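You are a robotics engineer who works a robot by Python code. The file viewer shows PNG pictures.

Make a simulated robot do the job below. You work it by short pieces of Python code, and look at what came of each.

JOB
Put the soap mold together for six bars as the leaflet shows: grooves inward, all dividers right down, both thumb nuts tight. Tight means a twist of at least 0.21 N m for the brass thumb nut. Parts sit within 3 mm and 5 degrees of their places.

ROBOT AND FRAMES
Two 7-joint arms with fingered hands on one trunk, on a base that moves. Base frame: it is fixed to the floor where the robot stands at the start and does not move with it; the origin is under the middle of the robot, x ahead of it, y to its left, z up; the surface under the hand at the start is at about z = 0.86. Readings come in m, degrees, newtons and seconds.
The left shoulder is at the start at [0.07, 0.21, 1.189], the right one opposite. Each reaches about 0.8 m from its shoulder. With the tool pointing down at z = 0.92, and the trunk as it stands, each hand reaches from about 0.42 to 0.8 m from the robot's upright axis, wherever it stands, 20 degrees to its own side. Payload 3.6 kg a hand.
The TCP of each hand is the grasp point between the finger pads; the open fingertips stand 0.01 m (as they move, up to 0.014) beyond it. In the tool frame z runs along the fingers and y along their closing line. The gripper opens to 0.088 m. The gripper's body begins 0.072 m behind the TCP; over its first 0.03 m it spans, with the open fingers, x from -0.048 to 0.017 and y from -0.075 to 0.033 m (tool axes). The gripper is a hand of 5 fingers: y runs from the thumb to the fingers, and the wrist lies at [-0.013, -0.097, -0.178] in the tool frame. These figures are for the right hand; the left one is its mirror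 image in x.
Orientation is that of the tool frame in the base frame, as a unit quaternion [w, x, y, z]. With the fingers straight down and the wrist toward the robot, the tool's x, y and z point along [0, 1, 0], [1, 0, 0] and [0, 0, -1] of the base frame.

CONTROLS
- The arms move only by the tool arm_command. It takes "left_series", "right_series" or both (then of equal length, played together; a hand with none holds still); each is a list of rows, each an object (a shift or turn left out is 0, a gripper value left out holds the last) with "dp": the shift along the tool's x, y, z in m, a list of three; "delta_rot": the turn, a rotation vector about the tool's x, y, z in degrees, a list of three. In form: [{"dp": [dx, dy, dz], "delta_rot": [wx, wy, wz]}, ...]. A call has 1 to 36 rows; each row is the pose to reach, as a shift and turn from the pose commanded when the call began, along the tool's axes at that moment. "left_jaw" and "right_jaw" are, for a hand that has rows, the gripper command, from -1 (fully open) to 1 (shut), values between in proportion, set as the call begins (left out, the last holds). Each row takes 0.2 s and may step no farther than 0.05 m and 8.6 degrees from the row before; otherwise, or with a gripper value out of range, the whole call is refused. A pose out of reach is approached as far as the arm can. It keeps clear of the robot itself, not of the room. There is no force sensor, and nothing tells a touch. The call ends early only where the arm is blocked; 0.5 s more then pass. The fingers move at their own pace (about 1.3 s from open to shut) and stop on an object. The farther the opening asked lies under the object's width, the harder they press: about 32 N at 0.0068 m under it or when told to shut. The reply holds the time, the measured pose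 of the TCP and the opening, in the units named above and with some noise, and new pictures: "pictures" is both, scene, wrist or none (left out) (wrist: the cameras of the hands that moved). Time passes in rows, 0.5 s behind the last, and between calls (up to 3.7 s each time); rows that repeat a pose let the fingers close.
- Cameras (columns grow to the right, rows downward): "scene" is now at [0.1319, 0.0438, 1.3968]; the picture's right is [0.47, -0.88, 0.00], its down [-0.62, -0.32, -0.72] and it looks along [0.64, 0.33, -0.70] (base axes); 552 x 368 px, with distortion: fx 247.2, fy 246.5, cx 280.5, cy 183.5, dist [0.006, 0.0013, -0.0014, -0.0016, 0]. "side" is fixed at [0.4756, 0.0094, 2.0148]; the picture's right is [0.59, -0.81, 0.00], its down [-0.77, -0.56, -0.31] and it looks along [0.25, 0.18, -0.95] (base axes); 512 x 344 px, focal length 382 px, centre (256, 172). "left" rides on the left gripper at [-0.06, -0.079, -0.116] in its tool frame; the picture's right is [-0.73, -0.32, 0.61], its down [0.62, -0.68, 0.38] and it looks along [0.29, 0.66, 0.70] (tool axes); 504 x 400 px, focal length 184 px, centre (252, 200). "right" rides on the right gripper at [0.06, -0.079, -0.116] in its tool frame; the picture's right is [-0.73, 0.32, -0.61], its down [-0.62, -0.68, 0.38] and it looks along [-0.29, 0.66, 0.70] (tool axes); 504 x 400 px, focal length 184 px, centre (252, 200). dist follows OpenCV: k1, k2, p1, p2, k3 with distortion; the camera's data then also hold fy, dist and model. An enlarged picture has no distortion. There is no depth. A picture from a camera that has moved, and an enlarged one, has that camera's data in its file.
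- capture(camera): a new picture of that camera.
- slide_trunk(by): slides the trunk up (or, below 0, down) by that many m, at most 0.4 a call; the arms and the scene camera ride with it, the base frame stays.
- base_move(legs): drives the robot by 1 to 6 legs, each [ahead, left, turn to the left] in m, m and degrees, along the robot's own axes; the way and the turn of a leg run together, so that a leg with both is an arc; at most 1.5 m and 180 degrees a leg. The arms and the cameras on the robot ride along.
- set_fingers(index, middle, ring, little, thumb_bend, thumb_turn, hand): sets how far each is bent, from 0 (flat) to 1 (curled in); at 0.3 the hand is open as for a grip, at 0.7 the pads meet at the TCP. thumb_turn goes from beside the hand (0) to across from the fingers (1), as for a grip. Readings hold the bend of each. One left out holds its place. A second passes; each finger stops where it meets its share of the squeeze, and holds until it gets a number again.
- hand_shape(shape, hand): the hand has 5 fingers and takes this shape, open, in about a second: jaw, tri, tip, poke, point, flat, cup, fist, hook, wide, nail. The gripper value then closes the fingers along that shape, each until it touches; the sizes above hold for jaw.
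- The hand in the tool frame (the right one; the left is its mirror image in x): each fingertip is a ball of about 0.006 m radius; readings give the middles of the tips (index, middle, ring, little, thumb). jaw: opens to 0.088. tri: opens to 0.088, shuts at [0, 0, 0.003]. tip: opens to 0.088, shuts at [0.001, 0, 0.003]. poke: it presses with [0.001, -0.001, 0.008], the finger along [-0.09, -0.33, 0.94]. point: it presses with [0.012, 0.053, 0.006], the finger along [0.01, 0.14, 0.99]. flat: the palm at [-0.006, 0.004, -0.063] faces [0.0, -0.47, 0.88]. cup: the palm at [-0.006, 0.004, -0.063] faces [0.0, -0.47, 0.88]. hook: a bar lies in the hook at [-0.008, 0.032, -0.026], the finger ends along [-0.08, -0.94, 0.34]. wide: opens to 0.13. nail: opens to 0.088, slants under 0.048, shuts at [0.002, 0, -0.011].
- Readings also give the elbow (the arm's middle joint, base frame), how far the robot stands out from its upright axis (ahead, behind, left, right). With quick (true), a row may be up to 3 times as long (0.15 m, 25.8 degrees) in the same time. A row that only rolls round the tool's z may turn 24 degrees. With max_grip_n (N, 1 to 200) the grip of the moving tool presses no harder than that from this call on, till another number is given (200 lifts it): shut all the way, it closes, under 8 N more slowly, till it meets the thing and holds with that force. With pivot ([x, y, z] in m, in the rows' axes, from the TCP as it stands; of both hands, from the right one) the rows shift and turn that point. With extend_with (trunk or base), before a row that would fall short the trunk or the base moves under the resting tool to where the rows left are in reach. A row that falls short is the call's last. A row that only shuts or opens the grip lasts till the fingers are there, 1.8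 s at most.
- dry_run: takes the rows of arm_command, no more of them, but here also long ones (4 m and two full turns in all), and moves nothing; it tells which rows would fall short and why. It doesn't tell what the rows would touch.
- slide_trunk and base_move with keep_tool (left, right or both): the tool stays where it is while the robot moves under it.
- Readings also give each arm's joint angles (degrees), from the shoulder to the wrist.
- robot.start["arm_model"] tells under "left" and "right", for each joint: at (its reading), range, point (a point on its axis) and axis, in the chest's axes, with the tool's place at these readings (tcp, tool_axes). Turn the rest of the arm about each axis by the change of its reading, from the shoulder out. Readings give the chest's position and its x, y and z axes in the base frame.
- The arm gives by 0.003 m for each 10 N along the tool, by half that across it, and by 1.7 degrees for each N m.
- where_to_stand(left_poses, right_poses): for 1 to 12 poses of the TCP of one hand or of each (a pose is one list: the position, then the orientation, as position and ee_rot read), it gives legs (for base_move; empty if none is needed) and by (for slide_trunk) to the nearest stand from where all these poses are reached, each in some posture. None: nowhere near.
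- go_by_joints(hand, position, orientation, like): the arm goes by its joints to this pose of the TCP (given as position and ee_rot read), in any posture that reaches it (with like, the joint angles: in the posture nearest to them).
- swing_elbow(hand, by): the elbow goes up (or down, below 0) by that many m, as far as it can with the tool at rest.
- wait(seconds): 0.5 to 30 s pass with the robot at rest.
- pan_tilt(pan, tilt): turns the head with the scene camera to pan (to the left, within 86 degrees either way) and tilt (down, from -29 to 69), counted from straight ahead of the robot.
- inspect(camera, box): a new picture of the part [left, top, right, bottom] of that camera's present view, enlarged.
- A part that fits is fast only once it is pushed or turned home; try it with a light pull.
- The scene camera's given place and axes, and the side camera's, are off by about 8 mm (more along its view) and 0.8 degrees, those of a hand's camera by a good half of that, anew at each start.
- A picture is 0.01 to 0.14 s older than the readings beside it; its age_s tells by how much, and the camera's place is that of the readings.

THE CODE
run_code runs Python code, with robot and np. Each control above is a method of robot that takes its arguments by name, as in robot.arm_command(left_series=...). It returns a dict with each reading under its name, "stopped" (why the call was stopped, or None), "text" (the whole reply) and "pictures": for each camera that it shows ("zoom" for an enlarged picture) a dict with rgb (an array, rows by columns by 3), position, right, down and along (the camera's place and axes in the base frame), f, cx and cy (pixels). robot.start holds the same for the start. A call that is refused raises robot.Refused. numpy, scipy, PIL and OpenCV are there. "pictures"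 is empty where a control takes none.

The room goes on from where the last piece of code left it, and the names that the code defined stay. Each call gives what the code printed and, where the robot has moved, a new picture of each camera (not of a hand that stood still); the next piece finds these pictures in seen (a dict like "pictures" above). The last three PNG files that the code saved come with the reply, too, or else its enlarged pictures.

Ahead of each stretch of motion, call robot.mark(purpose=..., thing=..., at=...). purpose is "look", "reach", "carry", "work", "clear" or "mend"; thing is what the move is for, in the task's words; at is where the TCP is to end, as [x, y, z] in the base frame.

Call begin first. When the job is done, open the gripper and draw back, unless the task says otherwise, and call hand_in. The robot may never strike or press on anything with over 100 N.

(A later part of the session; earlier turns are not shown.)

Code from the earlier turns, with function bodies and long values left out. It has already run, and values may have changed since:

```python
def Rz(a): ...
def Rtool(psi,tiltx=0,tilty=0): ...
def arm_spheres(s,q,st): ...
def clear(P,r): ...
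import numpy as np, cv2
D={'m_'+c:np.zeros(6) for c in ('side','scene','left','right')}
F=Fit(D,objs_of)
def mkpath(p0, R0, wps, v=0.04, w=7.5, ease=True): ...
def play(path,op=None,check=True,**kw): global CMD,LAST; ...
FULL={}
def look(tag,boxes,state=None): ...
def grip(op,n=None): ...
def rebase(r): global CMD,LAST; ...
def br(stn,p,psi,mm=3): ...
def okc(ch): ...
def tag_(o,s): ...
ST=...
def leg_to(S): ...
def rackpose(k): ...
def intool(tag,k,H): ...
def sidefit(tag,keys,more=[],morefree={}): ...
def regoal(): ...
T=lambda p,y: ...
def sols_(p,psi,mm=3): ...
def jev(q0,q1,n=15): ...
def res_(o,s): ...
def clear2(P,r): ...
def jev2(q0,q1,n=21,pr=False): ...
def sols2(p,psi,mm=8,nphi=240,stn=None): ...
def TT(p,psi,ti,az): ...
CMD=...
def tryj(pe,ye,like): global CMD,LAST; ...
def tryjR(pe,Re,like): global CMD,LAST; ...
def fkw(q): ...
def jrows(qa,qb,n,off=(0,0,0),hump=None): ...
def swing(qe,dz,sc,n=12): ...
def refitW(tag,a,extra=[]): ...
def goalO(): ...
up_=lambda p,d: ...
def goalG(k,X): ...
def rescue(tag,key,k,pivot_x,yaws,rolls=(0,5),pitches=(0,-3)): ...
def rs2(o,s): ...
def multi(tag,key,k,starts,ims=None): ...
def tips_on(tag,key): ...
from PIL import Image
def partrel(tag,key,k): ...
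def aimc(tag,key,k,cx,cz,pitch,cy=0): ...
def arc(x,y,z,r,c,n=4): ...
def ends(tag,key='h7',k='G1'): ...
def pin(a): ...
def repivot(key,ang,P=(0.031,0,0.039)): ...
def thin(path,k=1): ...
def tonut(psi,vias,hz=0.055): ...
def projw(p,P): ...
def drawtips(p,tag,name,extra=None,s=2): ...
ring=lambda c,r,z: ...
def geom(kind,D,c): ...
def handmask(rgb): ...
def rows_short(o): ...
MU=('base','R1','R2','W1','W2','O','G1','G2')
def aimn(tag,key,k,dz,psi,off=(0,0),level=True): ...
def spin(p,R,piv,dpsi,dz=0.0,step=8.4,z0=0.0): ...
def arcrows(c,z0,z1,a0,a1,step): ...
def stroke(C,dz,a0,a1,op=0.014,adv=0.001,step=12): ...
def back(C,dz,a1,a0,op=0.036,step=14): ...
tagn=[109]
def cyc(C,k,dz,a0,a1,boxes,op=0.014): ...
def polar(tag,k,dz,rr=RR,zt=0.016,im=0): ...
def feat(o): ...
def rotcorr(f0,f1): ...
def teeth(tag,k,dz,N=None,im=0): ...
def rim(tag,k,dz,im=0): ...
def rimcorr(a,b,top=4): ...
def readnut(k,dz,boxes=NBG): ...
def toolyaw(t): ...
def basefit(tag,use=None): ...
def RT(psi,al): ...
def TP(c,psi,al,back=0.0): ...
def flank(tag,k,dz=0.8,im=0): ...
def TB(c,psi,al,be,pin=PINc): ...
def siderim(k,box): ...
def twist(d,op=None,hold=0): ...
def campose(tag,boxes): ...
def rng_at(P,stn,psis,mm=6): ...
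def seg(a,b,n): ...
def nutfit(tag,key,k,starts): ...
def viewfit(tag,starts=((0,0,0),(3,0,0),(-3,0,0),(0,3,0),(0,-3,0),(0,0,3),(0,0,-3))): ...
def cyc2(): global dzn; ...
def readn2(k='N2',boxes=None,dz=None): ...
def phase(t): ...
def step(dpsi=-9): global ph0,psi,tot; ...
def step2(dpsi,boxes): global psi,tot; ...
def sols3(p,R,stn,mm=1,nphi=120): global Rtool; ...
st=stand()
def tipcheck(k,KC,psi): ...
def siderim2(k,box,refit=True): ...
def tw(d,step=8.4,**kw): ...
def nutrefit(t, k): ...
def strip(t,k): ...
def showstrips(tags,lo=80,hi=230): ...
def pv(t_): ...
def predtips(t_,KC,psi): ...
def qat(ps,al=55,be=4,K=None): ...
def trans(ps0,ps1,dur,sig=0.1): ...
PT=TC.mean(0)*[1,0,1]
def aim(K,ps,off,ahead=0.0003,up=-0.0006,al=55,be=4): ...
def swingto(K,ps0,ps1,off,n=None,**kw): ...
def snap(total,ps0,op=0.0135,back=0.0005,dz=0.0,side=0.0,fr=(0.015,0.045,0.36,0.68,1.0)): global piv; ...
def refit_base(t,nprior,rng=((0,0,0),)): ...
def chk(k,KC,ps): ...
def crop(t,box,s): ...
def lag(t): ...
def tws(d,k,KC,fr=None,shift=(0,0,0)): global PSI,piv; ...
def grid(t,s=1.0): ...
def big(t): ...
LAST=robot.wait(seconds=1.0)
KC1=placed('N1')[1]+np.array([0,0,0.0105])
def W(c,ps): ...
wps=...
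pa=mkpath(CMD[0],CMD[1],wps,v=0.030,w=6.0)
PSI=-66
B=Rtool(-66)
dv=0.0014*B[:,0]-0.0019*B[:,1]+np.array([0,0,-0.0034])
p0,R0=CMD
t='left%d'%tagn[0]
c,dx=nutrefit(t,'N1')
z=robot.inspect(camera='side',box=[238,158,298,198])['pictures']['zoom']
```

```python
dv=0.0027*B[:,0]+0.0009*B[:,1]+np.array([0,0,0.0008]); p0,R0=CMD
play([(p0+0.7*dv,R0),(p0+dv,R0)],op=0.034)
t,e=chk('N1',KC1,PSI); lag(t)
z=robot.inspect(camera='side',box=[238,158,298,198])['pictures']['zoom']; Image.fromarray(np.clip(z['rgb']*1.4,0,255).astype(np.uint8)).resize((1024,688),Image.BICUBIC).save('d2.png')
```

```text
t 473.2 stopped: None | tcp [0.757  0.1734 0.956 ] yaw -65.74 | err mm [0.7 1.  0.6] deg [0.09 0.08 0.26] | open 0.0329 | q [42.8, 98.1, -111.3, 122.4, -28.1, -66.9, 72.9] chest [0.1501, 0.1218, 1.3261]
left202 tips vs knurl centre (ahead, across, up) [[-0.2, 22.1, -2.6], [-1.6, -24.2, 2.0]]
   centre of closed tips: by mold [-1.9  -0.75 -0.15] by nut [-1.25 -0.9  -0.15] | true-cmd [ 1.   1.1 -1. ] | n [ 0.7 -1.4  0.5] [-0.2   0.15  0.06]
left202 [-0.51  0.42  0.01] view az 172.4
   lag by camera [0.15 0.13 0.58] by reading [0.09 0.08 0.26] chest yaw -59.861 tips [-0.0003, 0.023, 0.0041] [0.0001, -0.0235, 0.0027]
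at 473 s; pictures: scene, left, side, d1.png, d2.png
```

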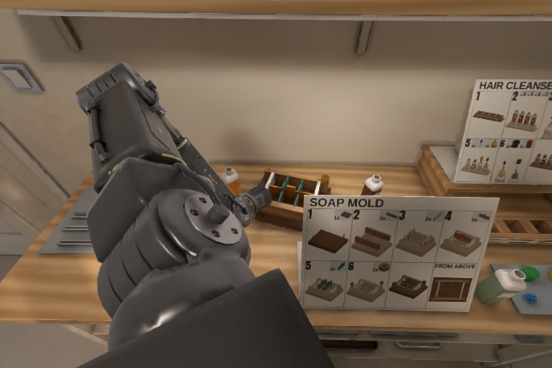

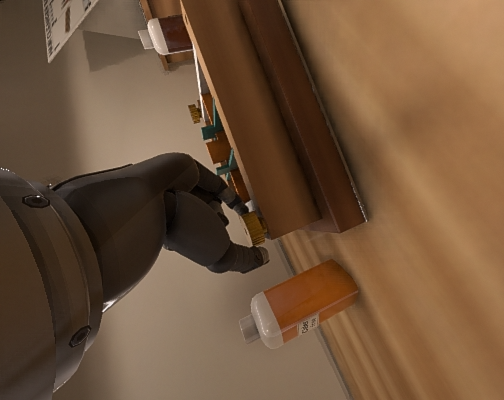

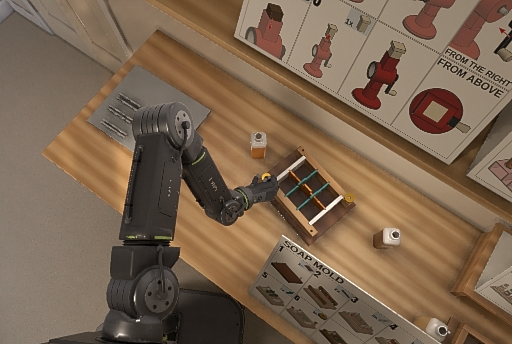

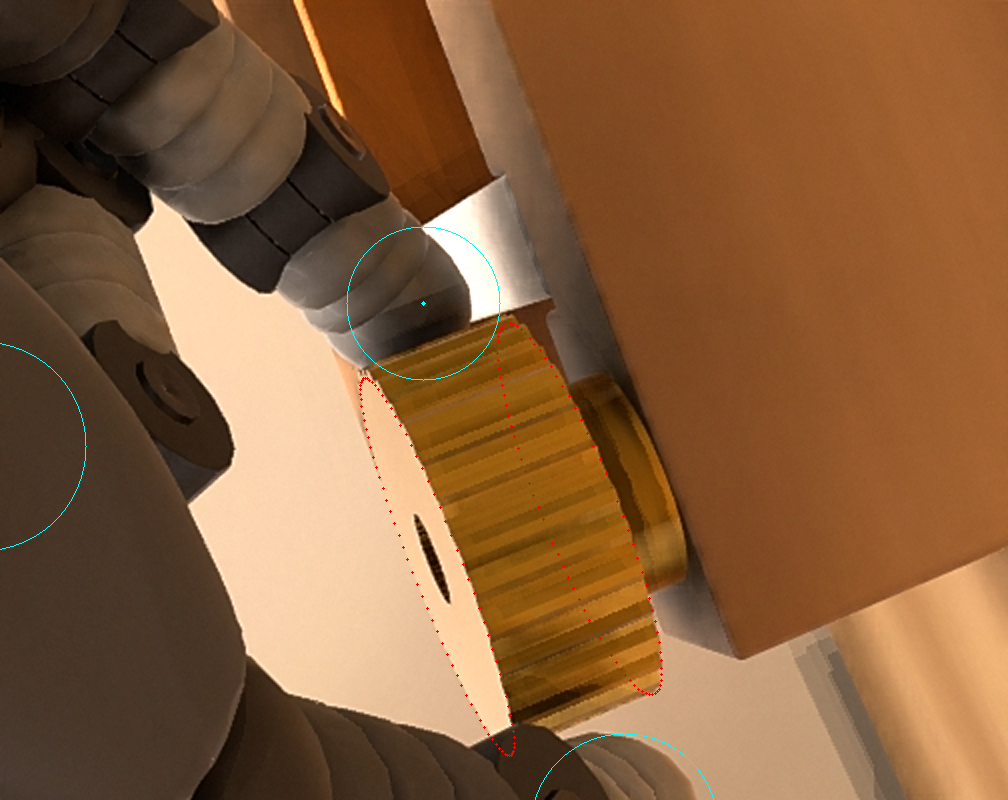

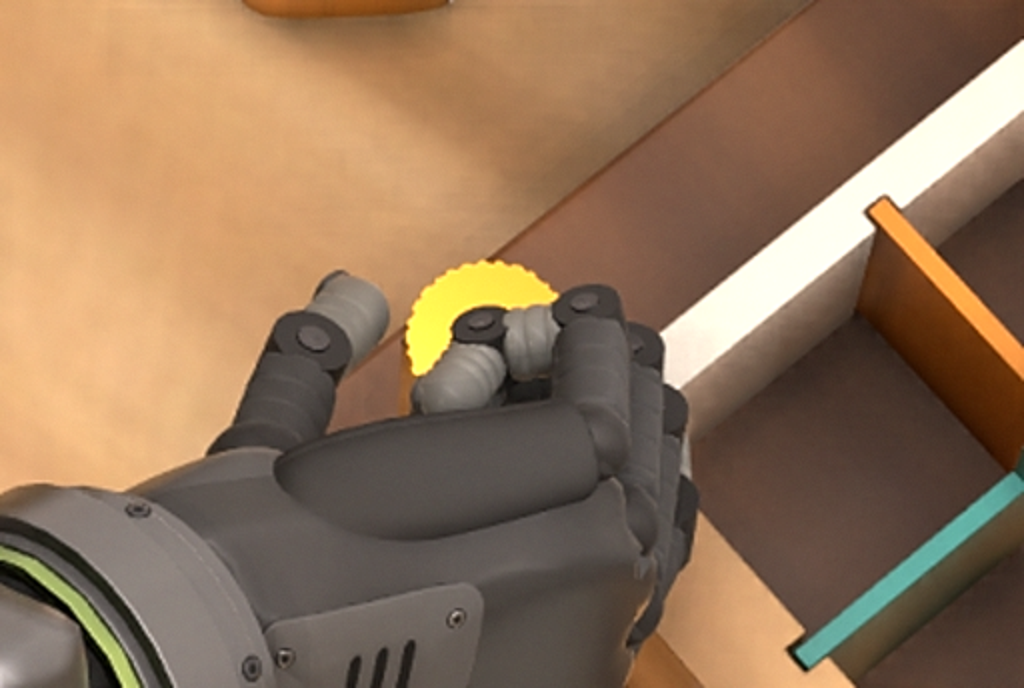

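```python
robot.mark(purpose="work",thing="first brass thumb nut: tighten",at=[float(x) for x in np.round(CMD[0],3)])
p1=CMD[0]+0.0007*B[:,0]+0.0007*B[:,1]
play([(p1,CMD[1])]*3,op=0.0135)
t,e=chk('N1',KC1,PSI); lag(t)
z=robot.inspect(camera='side',box=[238,158,298,198])['pictures']['zoom']; Image.fromarray(np.clip(z['rgb']*1.4,0,255).astype(np.uint8)).resize((1024,688),Image.BICUBIC).save('d2.png')
showstrips(['left199','left202',t],80,250)
```

```text
t 474.8 stopped: None | tcp [0.7579 0.1746 0.9548] yaw -65.74 | err mm [ 0.7  2.6 -0.6] deg [0.09 0.08 0.26] | open 0.0171 | q [42.7, 98.1, -111.3, 122.1, -28.2, -66.7, 73.0] chest [0.1499, 0.122, 1.3261]
left203 tips vs knurl centre (ahead, across, up) [[-0.1, 14.8, -1.3], [-1.6, -18.1, 1.0]]
   centre of closed tips: by mold [-1.15 -1.   -0.45] by nut [-0.35 -1.45 -0.35] | true-cmd [ 0.6  2.  -1.3] | n [ 0.9  0.4 -0.2] [-0.21  0.12  0.15]
left203 [-0.91  0.41 -0.03] view az 172.0
   lag by camera [0.12 0.08 0.61] by reading [0.09 0.08 0.26] chest yaw -59.861 tips [0.0002, 0.0158, 0.003] [-0.0005, -0.0172, 0.0022]
at 475 s; pictures: scene, left, side, d2.png, d1.png
```

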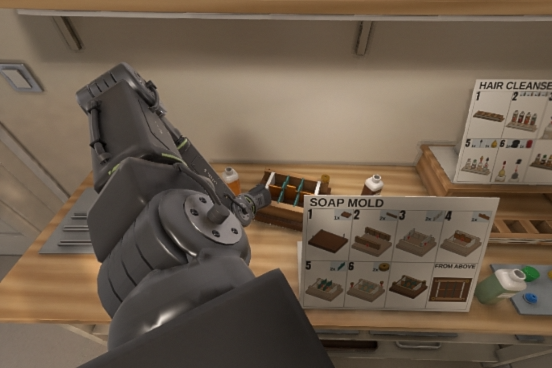

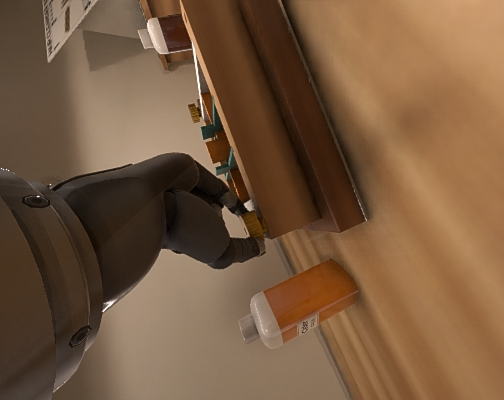

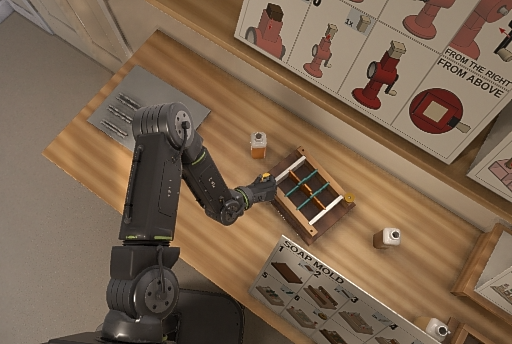

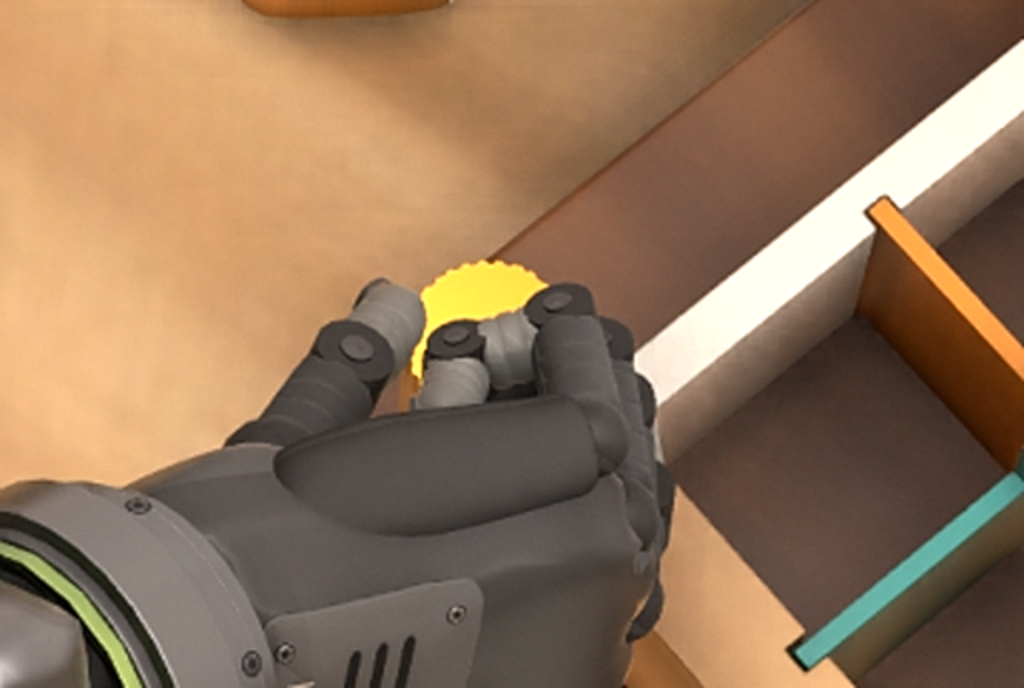

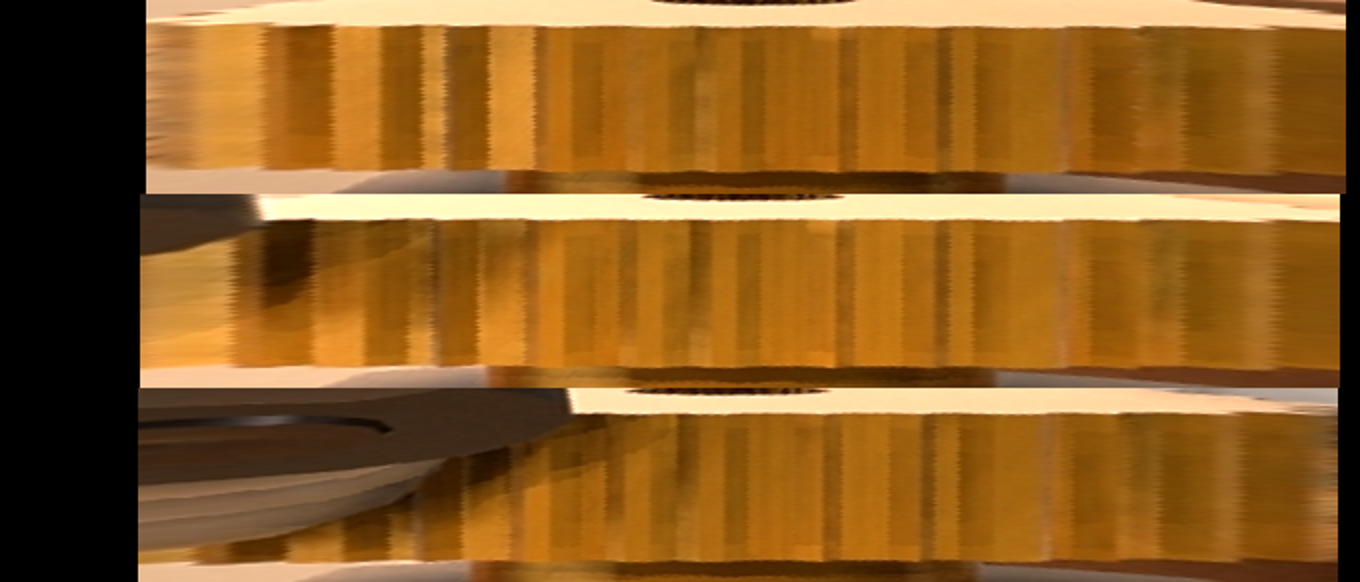

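```python
piv=CMD[0]+CMD[1]@PT+0.0006*B[:,0]
def tws(d,k,KC,fr=None,shift=(0,0,0),op=None):
    global PSI,piv
    p0,R0=CMD; n=int(np.ceil(abs(d)/7)); fr=fr or ([(i+1)/n*0.93 for i in range(n)]+[1.0])
    sh=Rtool(PSI+d)@(np.array(shift)*[1,1,-1]*1e-3)
    pa=[(piv+Rz(d*u)@(p0-piv)+sh*u,Rz(d*u)@R0) for u in fr]
    if not play(pa,op=op): return None,None
    PSI+=d; piv=piv+sh
    t,e=chk(k,KC,PSI); lag(t); return t,e
def sidez(name='d2.png'):
    z=robot.inspect(camera='side',box=[238,158,298,198])['pictures']['zoom']; Image.fromarray(np.clip(z['rgb']*1.4,0,255).astype(np.uint8)).resize((1024,688),Image.BICUBIC).save(name); return z
t,e=tws(-14,'N1',KC1,fr=[0.05,0.35,0.68,0.94,1.0],op=0.0)
sidez()
showstrips(['left202','left203',t],80,250)
```

```text
t 476.4 stopped: None | tcp [0.7574 0.1753 0.9561] yaw -79.36 | err mm [0.4 2.7 0.7] deg [0.28 0.34 0.66] | open 0.0184 | q [40.0, 101.8, -112.7, 119.3, -45.5, -56.4, 78.4] chest [0.1501, 0.1219, 1.3267]
left204 tips vs knurl centre (ahead, across, up) [[3.6, 16.5, -1.4], [0.7, -16.6, -0.4]]
   centre of closed tips: by mold [ 2.3  -1.45 -0.55] by nut [ 2.15 -2.05 -0.25] | true-cmd [ 4.2  3.3 -1.4] | n [0.8 0.  1.5] [-0.2   0.08  0.08]
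left204 [-0.45 -0.41 -0.28] view az 157.6
   lag by camera [0.43 0.19 0.82] by reading [0.28 0.34 0.66] chest yaw -59.861 tips [0.0004, 0.018, 0.003] [-0.0022, -0.0151, 0.0019]
at 476 s; pictures: scene, left, side, d2.png, d1.png
```

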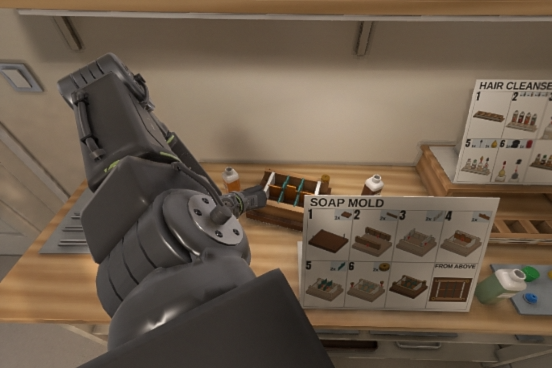

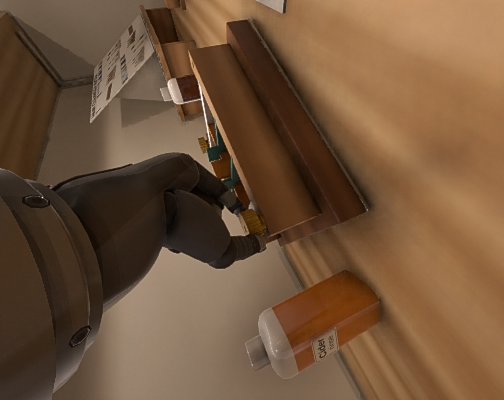

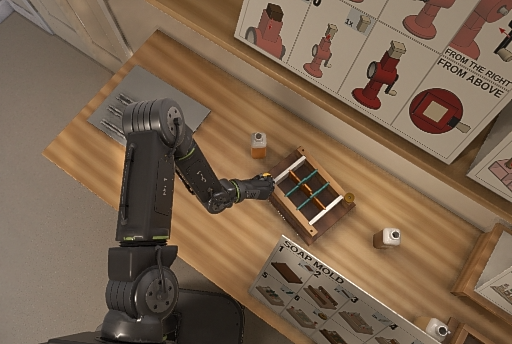

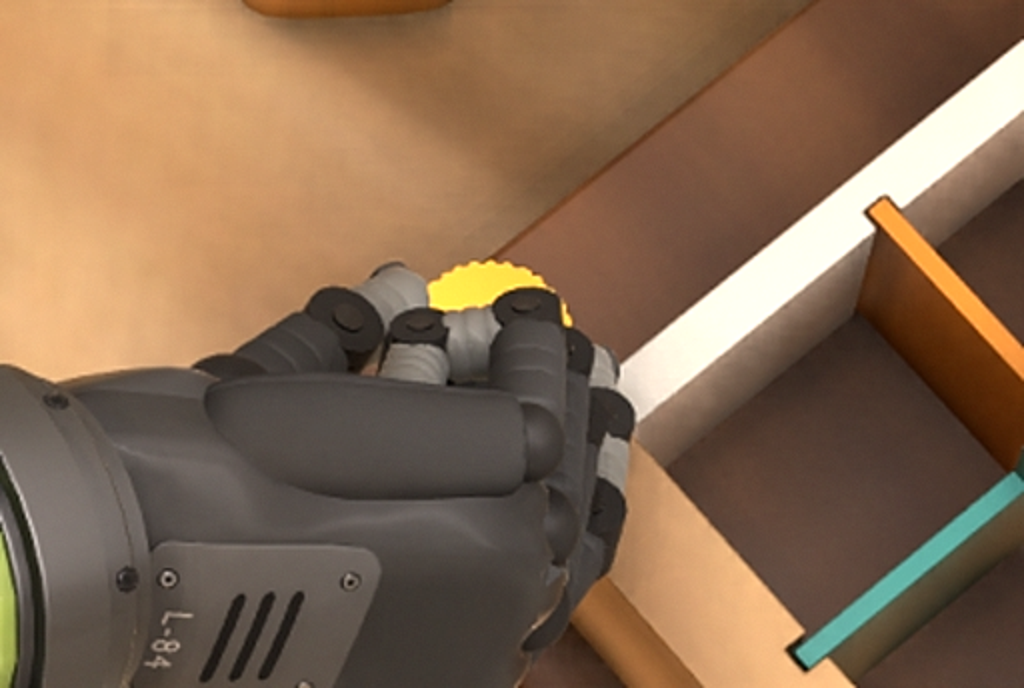

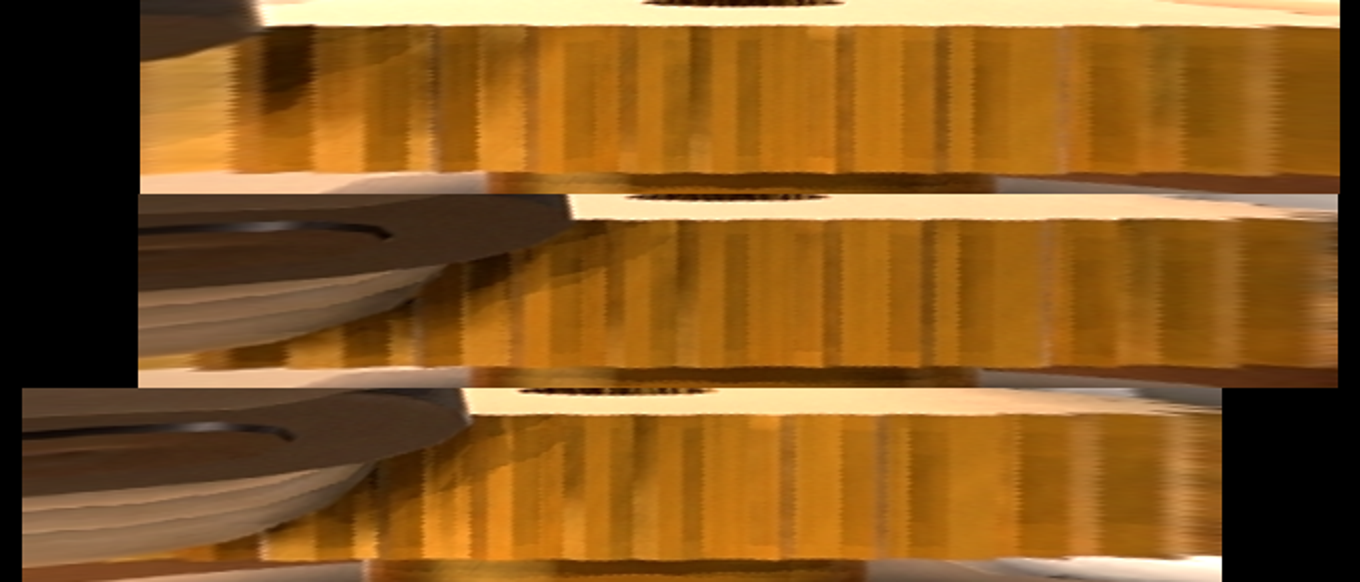

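```python
tp_=t
t,e=tws(-7,'N1',KC1,fr=[0.47,0.93,1.0],shift=(-1.5,0.3,0))
sidez()
showstrips(['left203',tp_,t],80,250)
```

```text
t 477.3 stopped: None | tcp [0.7574 0.1755 0.956 ] yaw -86.03 | err mm [1.9 3.  0.6] deg [ 0.14 -0.11  0.96] | open 0.0187 | q [38.9, 102.9, -113.4, 117.1, -55.2, -53.1, 82.8] chest [0.1506, 0.1219, 1.3267]
left205 tips vs knurl centre (ahead, across, up) [[3.6, 16.3, -1.5], [0.5, -16.8, -0.6]]
   centre of closed tips: by mold [ 2.25 -1.7  -0.65] by nut [ 1.95 -2.25 -0.3 ] | true-cmd [ 5.7  3.5 -1.6] | n [1.3 0.9 2.7] [-0.34  0.07  0.15]
left205 [-0.48 -0.44 -0.33] view az 151.0
   lag by camera [ 0.26 -0.19  1.25] by reading [ 0.14 -0.11  0.96] chest yaw -59.861 tips [0.0004, 0.018, 0.003] [-0.0022, -0.0151, 0.0019]
at 477 s; pictures: scene, left, side, d2.png, d1.png
```

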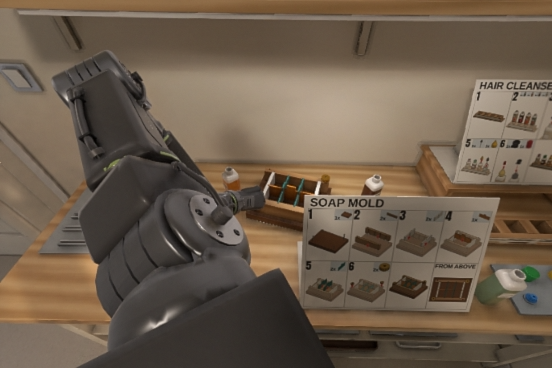

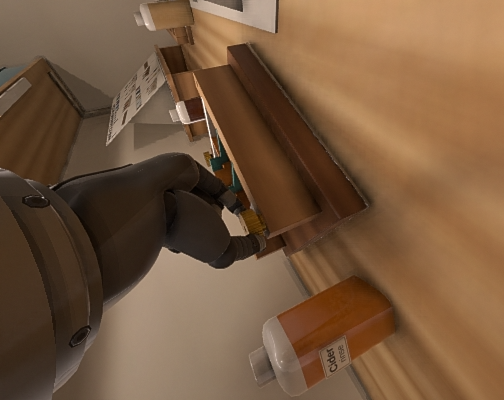

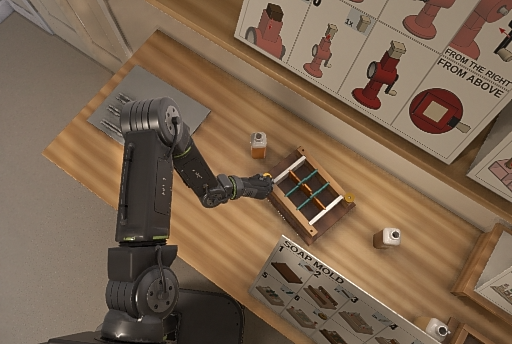

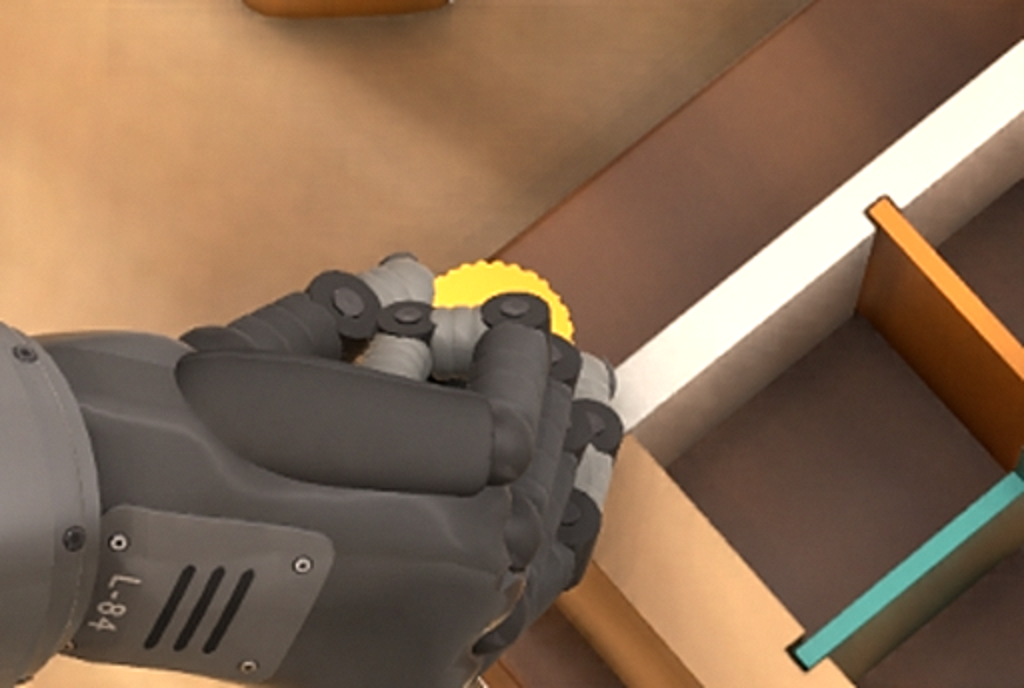

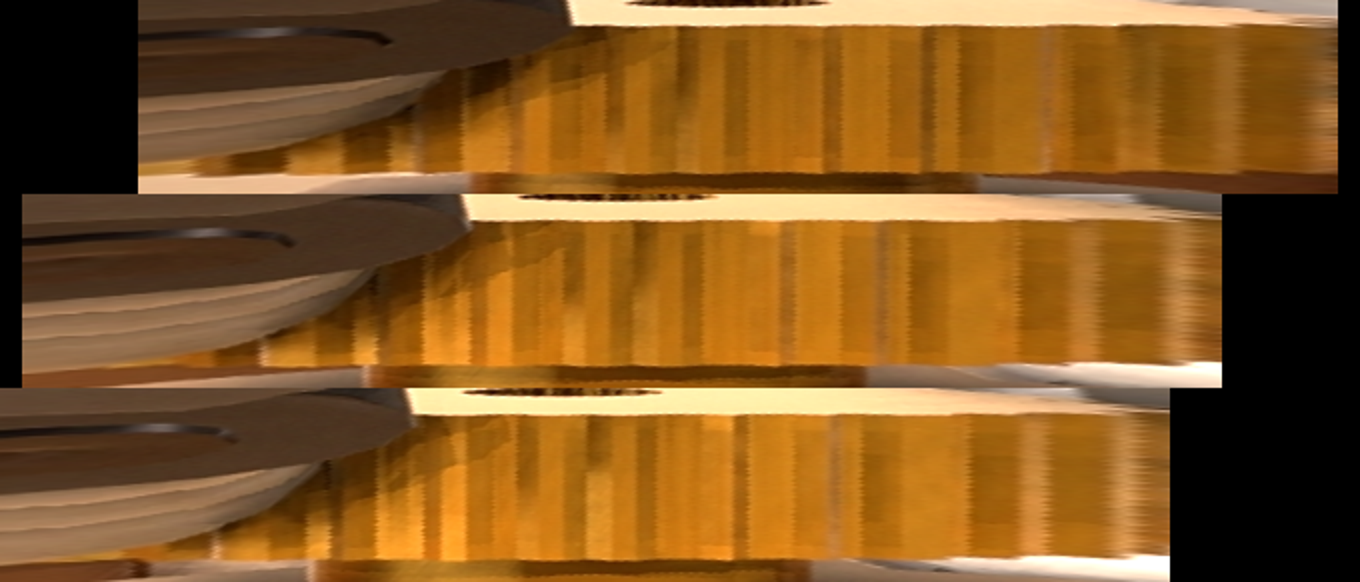

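```python
tp2=tp_; tp_=t
t,e=tws(-7,'N1',KC1,fr=[0.47,0.93,1.0],shift=(-0.6,0.2,0))
sidez()
showstrips([tp2,tp_,t],60,230)
```

```text
t 478.4 stopped: None | tcp [0.7569 0.1771 0.9554] yaw -92.80 | err mm [2.  4.5 0. ] deg [0.3  0.01 1.2 ] | open 0.019 | q [37.9, 103.9, -113.7, 114.5, -65.7, -49.8, 88.3] chest [0.1507, 0.1219, 1.3258]
left206 tips vs knurl centre (ahead, across, up) [[2.5, 15.4, -1.7], [0.2, -18.0, 0.1]]
   centre of closed tips: by mold [ 1.05 -2.6  -0.75] by nut [ 0.8  -2.8  -0.45] | true-cmd [ 5.4  4.3 -1.7] | n [1.3 0.1 1.8] [-0.32  0.2   0.09]
left206 [-0.19 -0.29 -0.27] view az 144.3
   lag by camera [ 0.37 -0.18  1.5 ] by reading [0.3  0.01 1.2 ] chest yaw -59.856 tips [0.0004, 0.018, 0.003] [-0.0011, -0.0154, 0.0023]
at 478 s; pictures: scene, left, side, d2.png, d1.png
```

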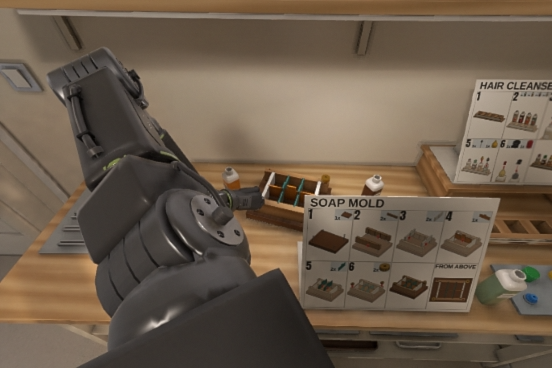

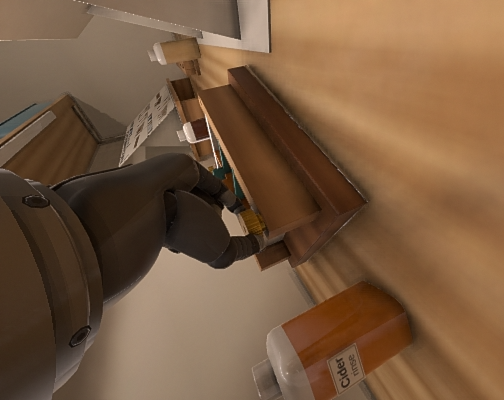

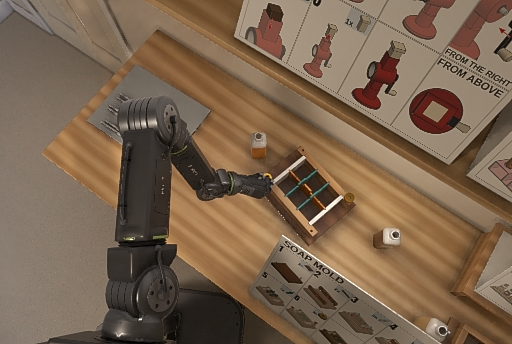

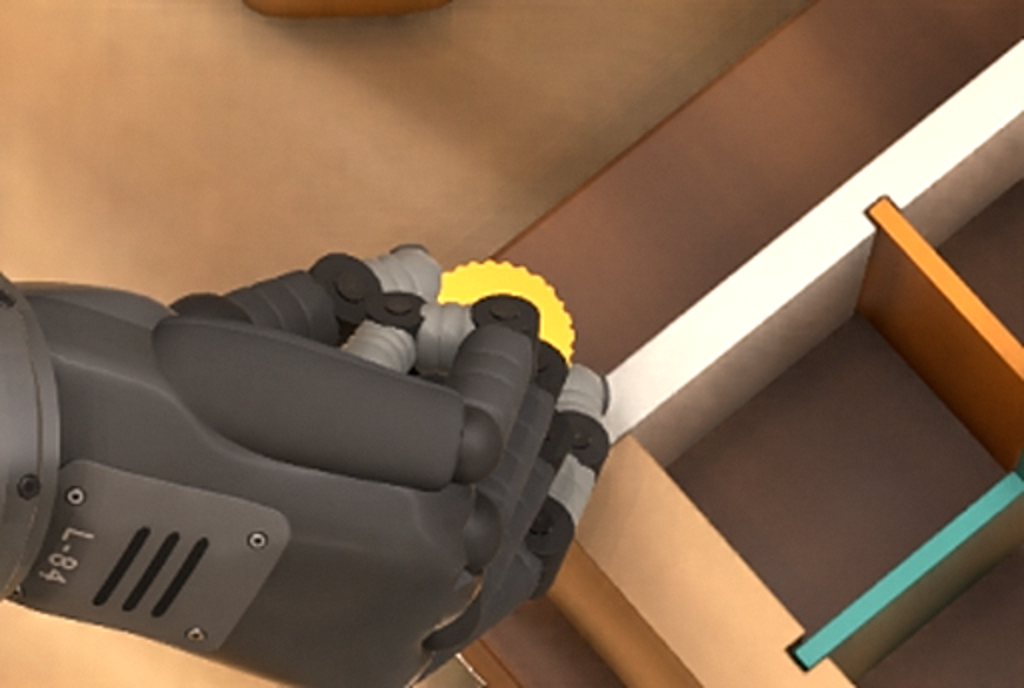

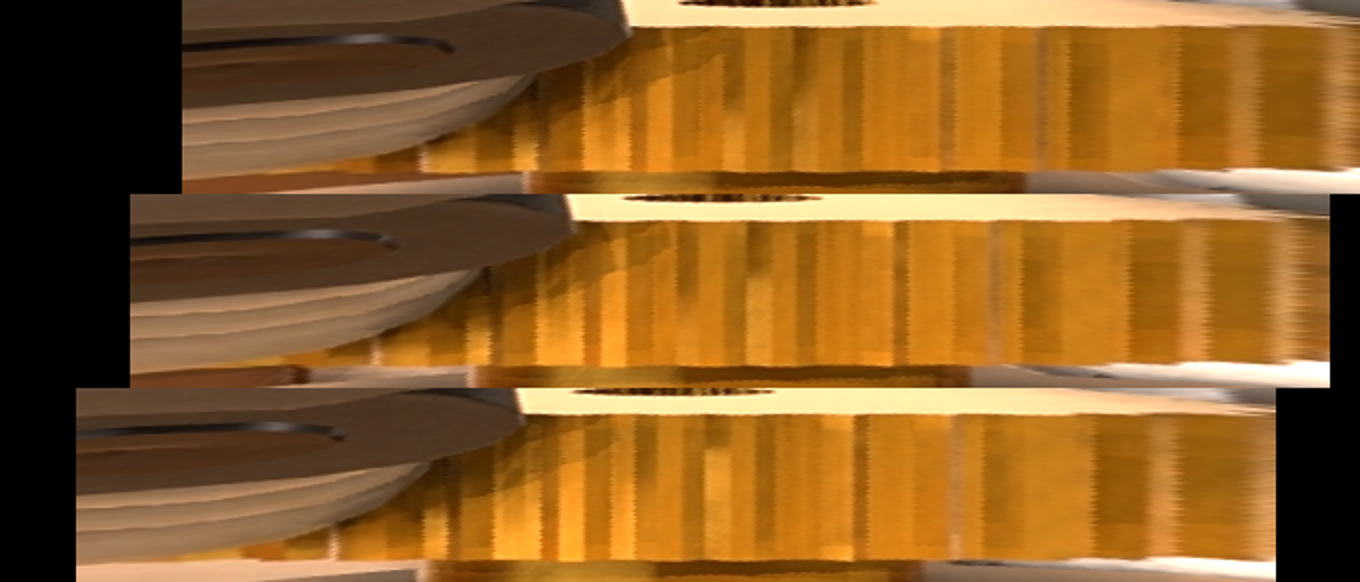

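```python
tp2=tp_; tp_=t
t,e=tws(-7,'N1',KC1,fr=[0.47,0.93,1.0],shift=(0,-0.3,0))
sidez()
showstrips([tp2,tp_,t],50,220)
```

```text
t 479.5 stopped: None | tcp [0.7603 0.1747 0.9547] yaw -100.21 | err mm [ 5.4  1.6 -0.7] deg [-0.22  0.09  0.79] | open 0.0194 | q [37.5, 105.0, -113.8, 111.1, -78.6, -47.3, 96.4] chest [0.153, 0.1207, 1.3225]
left207 tips vs knurl centre (ahead, across, up) [[5.0, 14.9, -2.0], [5.2, -15.4, 3.4]]
   centre of closed tips: by mold [ 4.15 -2.55 -1.35] by nut [ 4.1  -2.55 -1.15] | true-cmd [ 8.7  3.1 -2.2] | n [1.6 1.8 2.2] [-0.11  0.11  0.12]
left207 [-0.01 -0.06 -0.2 ] view az 136.2
   lag by camera [-0.17 -0.07  1.  ] by reading [-0.22  0.09  0.79] chest yaw -59.873 tips [0.0001, 0.0175, 0.0026] [0.0033, -0.0131, 0.0013]
at 480 s; pictures: scene, left, side, d2.png, d1.png
```

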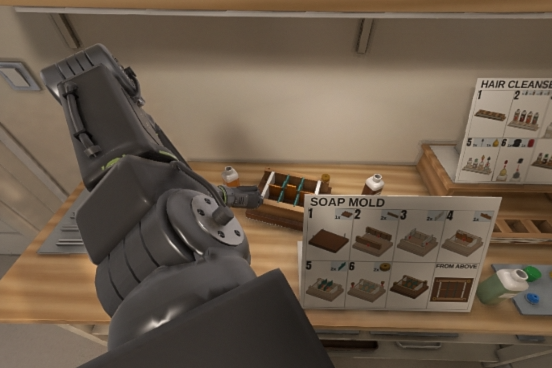

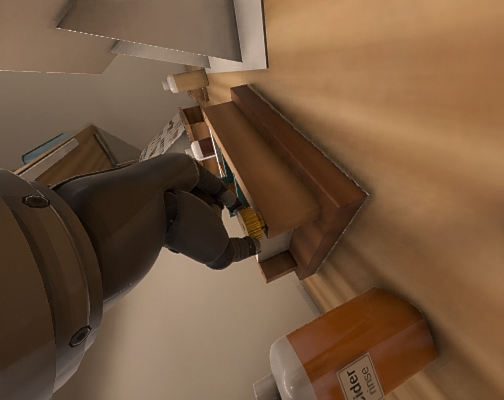

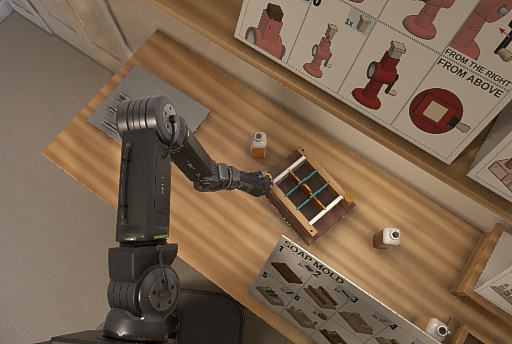

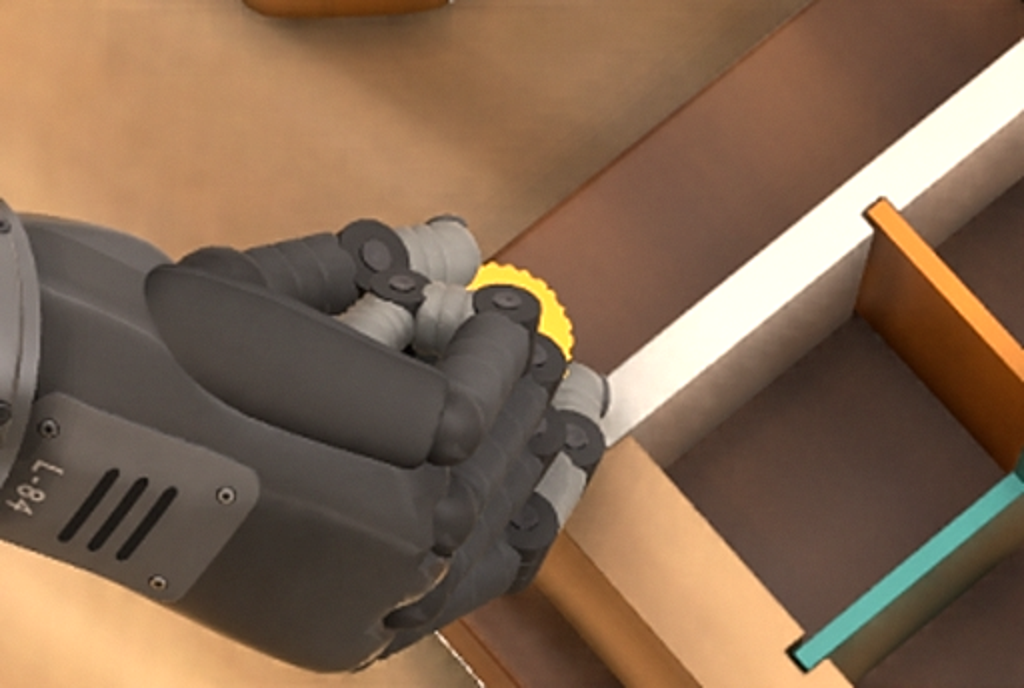

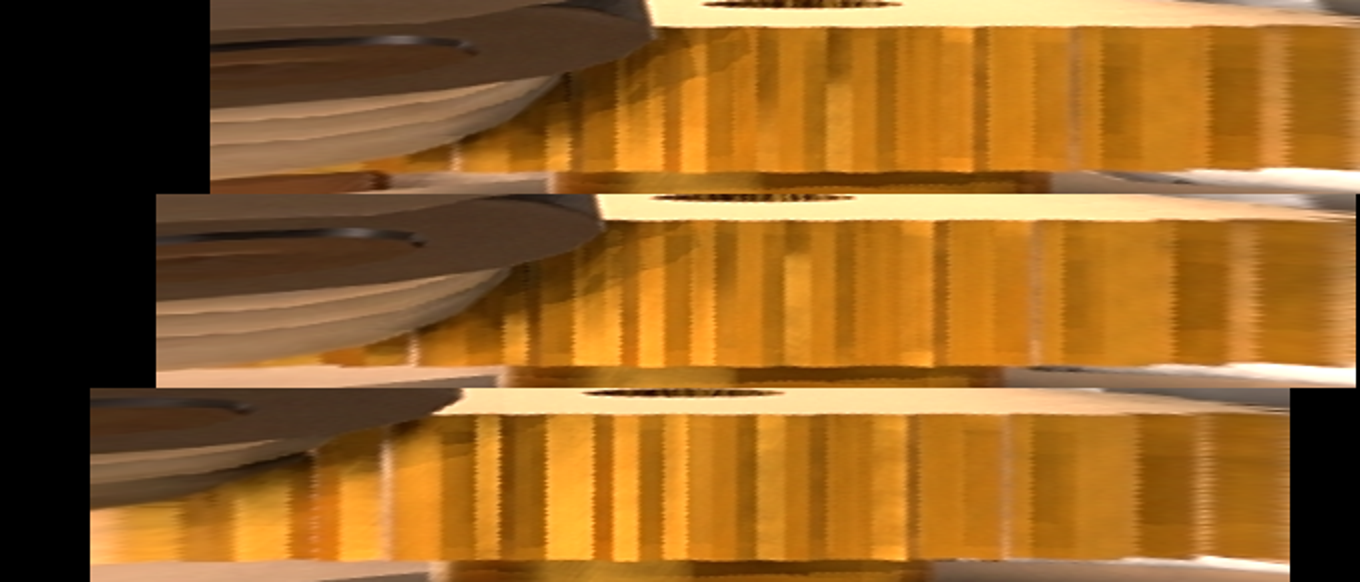

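```python
robot.mark(purpose="clear",thing="first brass thumb nut",at=[float(x) for x in np.round(CMD[0],3)])
tp_=t
grip(0.05)
t,e=chk('N1',KC1,PSI); lag(t)
showstrips(['left202',tp_,t],50,220)
print(LAST['left_joint angles'])
```

```text
t 481.0 stopped: None | tcp [0.7561 0.1751 0.9568] yaw -100.36 | err mm [1.2 2.  1.4] deg [-0.02  0.07  0.65] | open 0.0493 | q [37.4, 105.1, -113.8, 111.4, -78.7, -47.2, 96.2] chest [0.1503, 0.1212, 1.3221]
left208 tips vs knurl centre (ahead, across, up) [[1.9, 29.9, -3.2], [0.3, -32.5, 2.0]]
   centre of closed tips: by mold [ 0.8 -1.1 -0.5] by nut [ 0.7  -0.85 -0.4 ] | true-cmd [ 5.1  2.4 -1.4] | n [1.7 1.3 1.7] [-0.1   0.14  0.06]
left208 [ 0.29 -0.12 -0.13] view az 137.1
   lag by camera [ 0.05 -0.02  0.69] by reading [-0.02  0.07  0.65] chest yaw -59.861 tips [-0.0005, 0.0311, 0.0033] [-0.0004, -0.0315, 0.0022]
[37.4, 105.1, -113.8, 111.4, -78.7, -47.2, 96.2]
at 481 s; pictures: scene, left, side, d1.png
```

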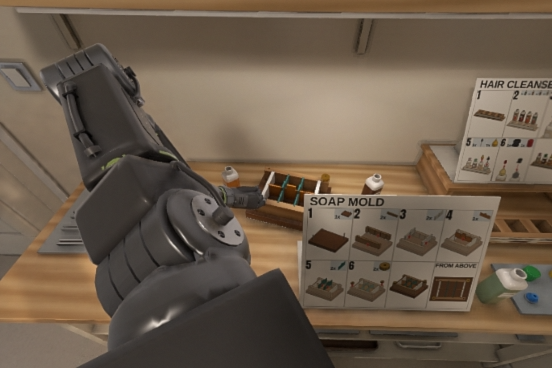

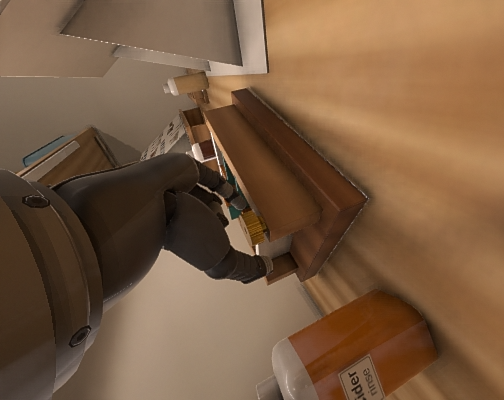

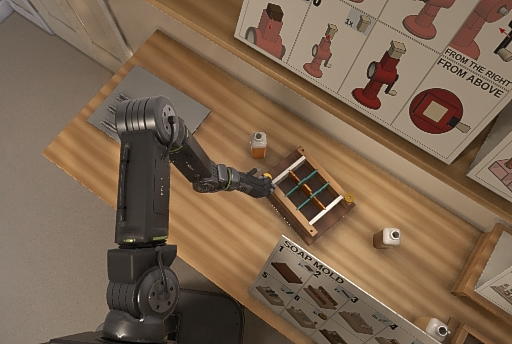

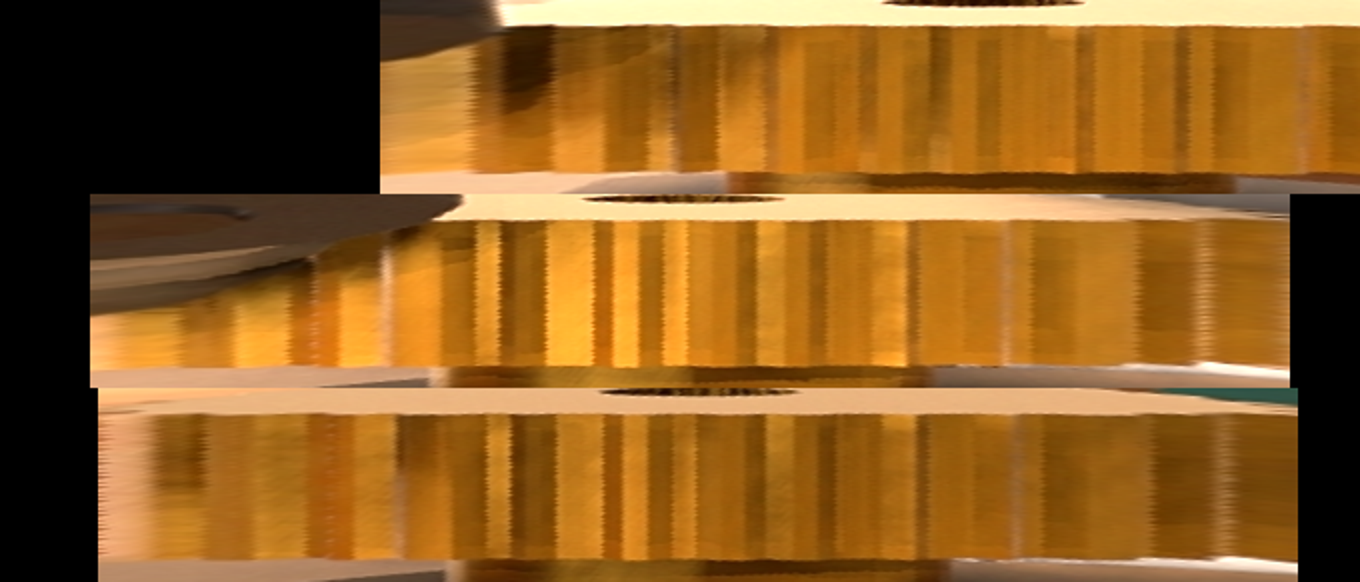

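```python
c0=CMD[0]+CMD[1]@PT
wps=[W(c0+[-0.008,0.002,0.025],-101),W(c0+[-0.045,0.035,0.085],-100),W(c0+[-0.085,0.09,0.135],-98)]
pa=mkpath(CMD[0],CMD[1],wps,v=0.04,w=6.0)
print(len(pa),okc(pa))
qn=np.array(LAST['left_joint angles']); mn=1
for p,R in pa:
    S=sols3(p,R,st,nphi=240); q=S[np.argmin(np.linalg.norm((S-qn)[:,:3],axis=1)+0.1*np.linalg.norm((S-qn)[:,4:],axis=1))]; qn=q
    cc_=clear(*arm_spheres('left',q,st)); mn=min(mn,cc_[0]); print(np.round(p,3),np.round(q),np.round(cc_[0],3),cc_[1])
if mn>0.03 and okc(pa)[0]:
    robot.mark(purpose="clear",thing="soap mold",at=[float(x) for x in np.round(pa[-1][0],3)])
    play(pa,op=0.088)
```

```text
6 (True, 'every row is in reach')
[0.75  0.174 0.974] [  39.  108. -114.  114.  -80.  -45.   96.] 0.075 bottle
[0.734 0.184 1.006] [  38.  115. -113.  121.  -81.  -44.   95.] 0.1 bottle
[0.715 0.203 1.033] [  36.  122. -114.  126.  -86.  -45.   98.] 0.128 bottle
[0.696 0.224 1.059] [  34.  129. -116.  130.  -91.  -46.  101.] 0.157 bottle
[0.679 0.249 1.081] [  31.  135. -118.  132.  -97.  -50.  106.] 0.185 bottle
[0.67  0.263 1.09 ] [  30.  137. -120.  132. -100.  -52.  109.] 0.198 bottle
t 483.5 stopped: None | tcp [0.6719 0.2626 1.0904] yaw -97.63 | err mm [ 2.  -0.5  0. ] deg [-0.02  0.08  0.37] | open 0.0772 | q [28.4, 137.1, -119.5, 132.6, -99.2, -52.9, 108.2] chest [0.1485, 0.1221, 1.3255]
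at 484 s; pictures: scene, left, side
```

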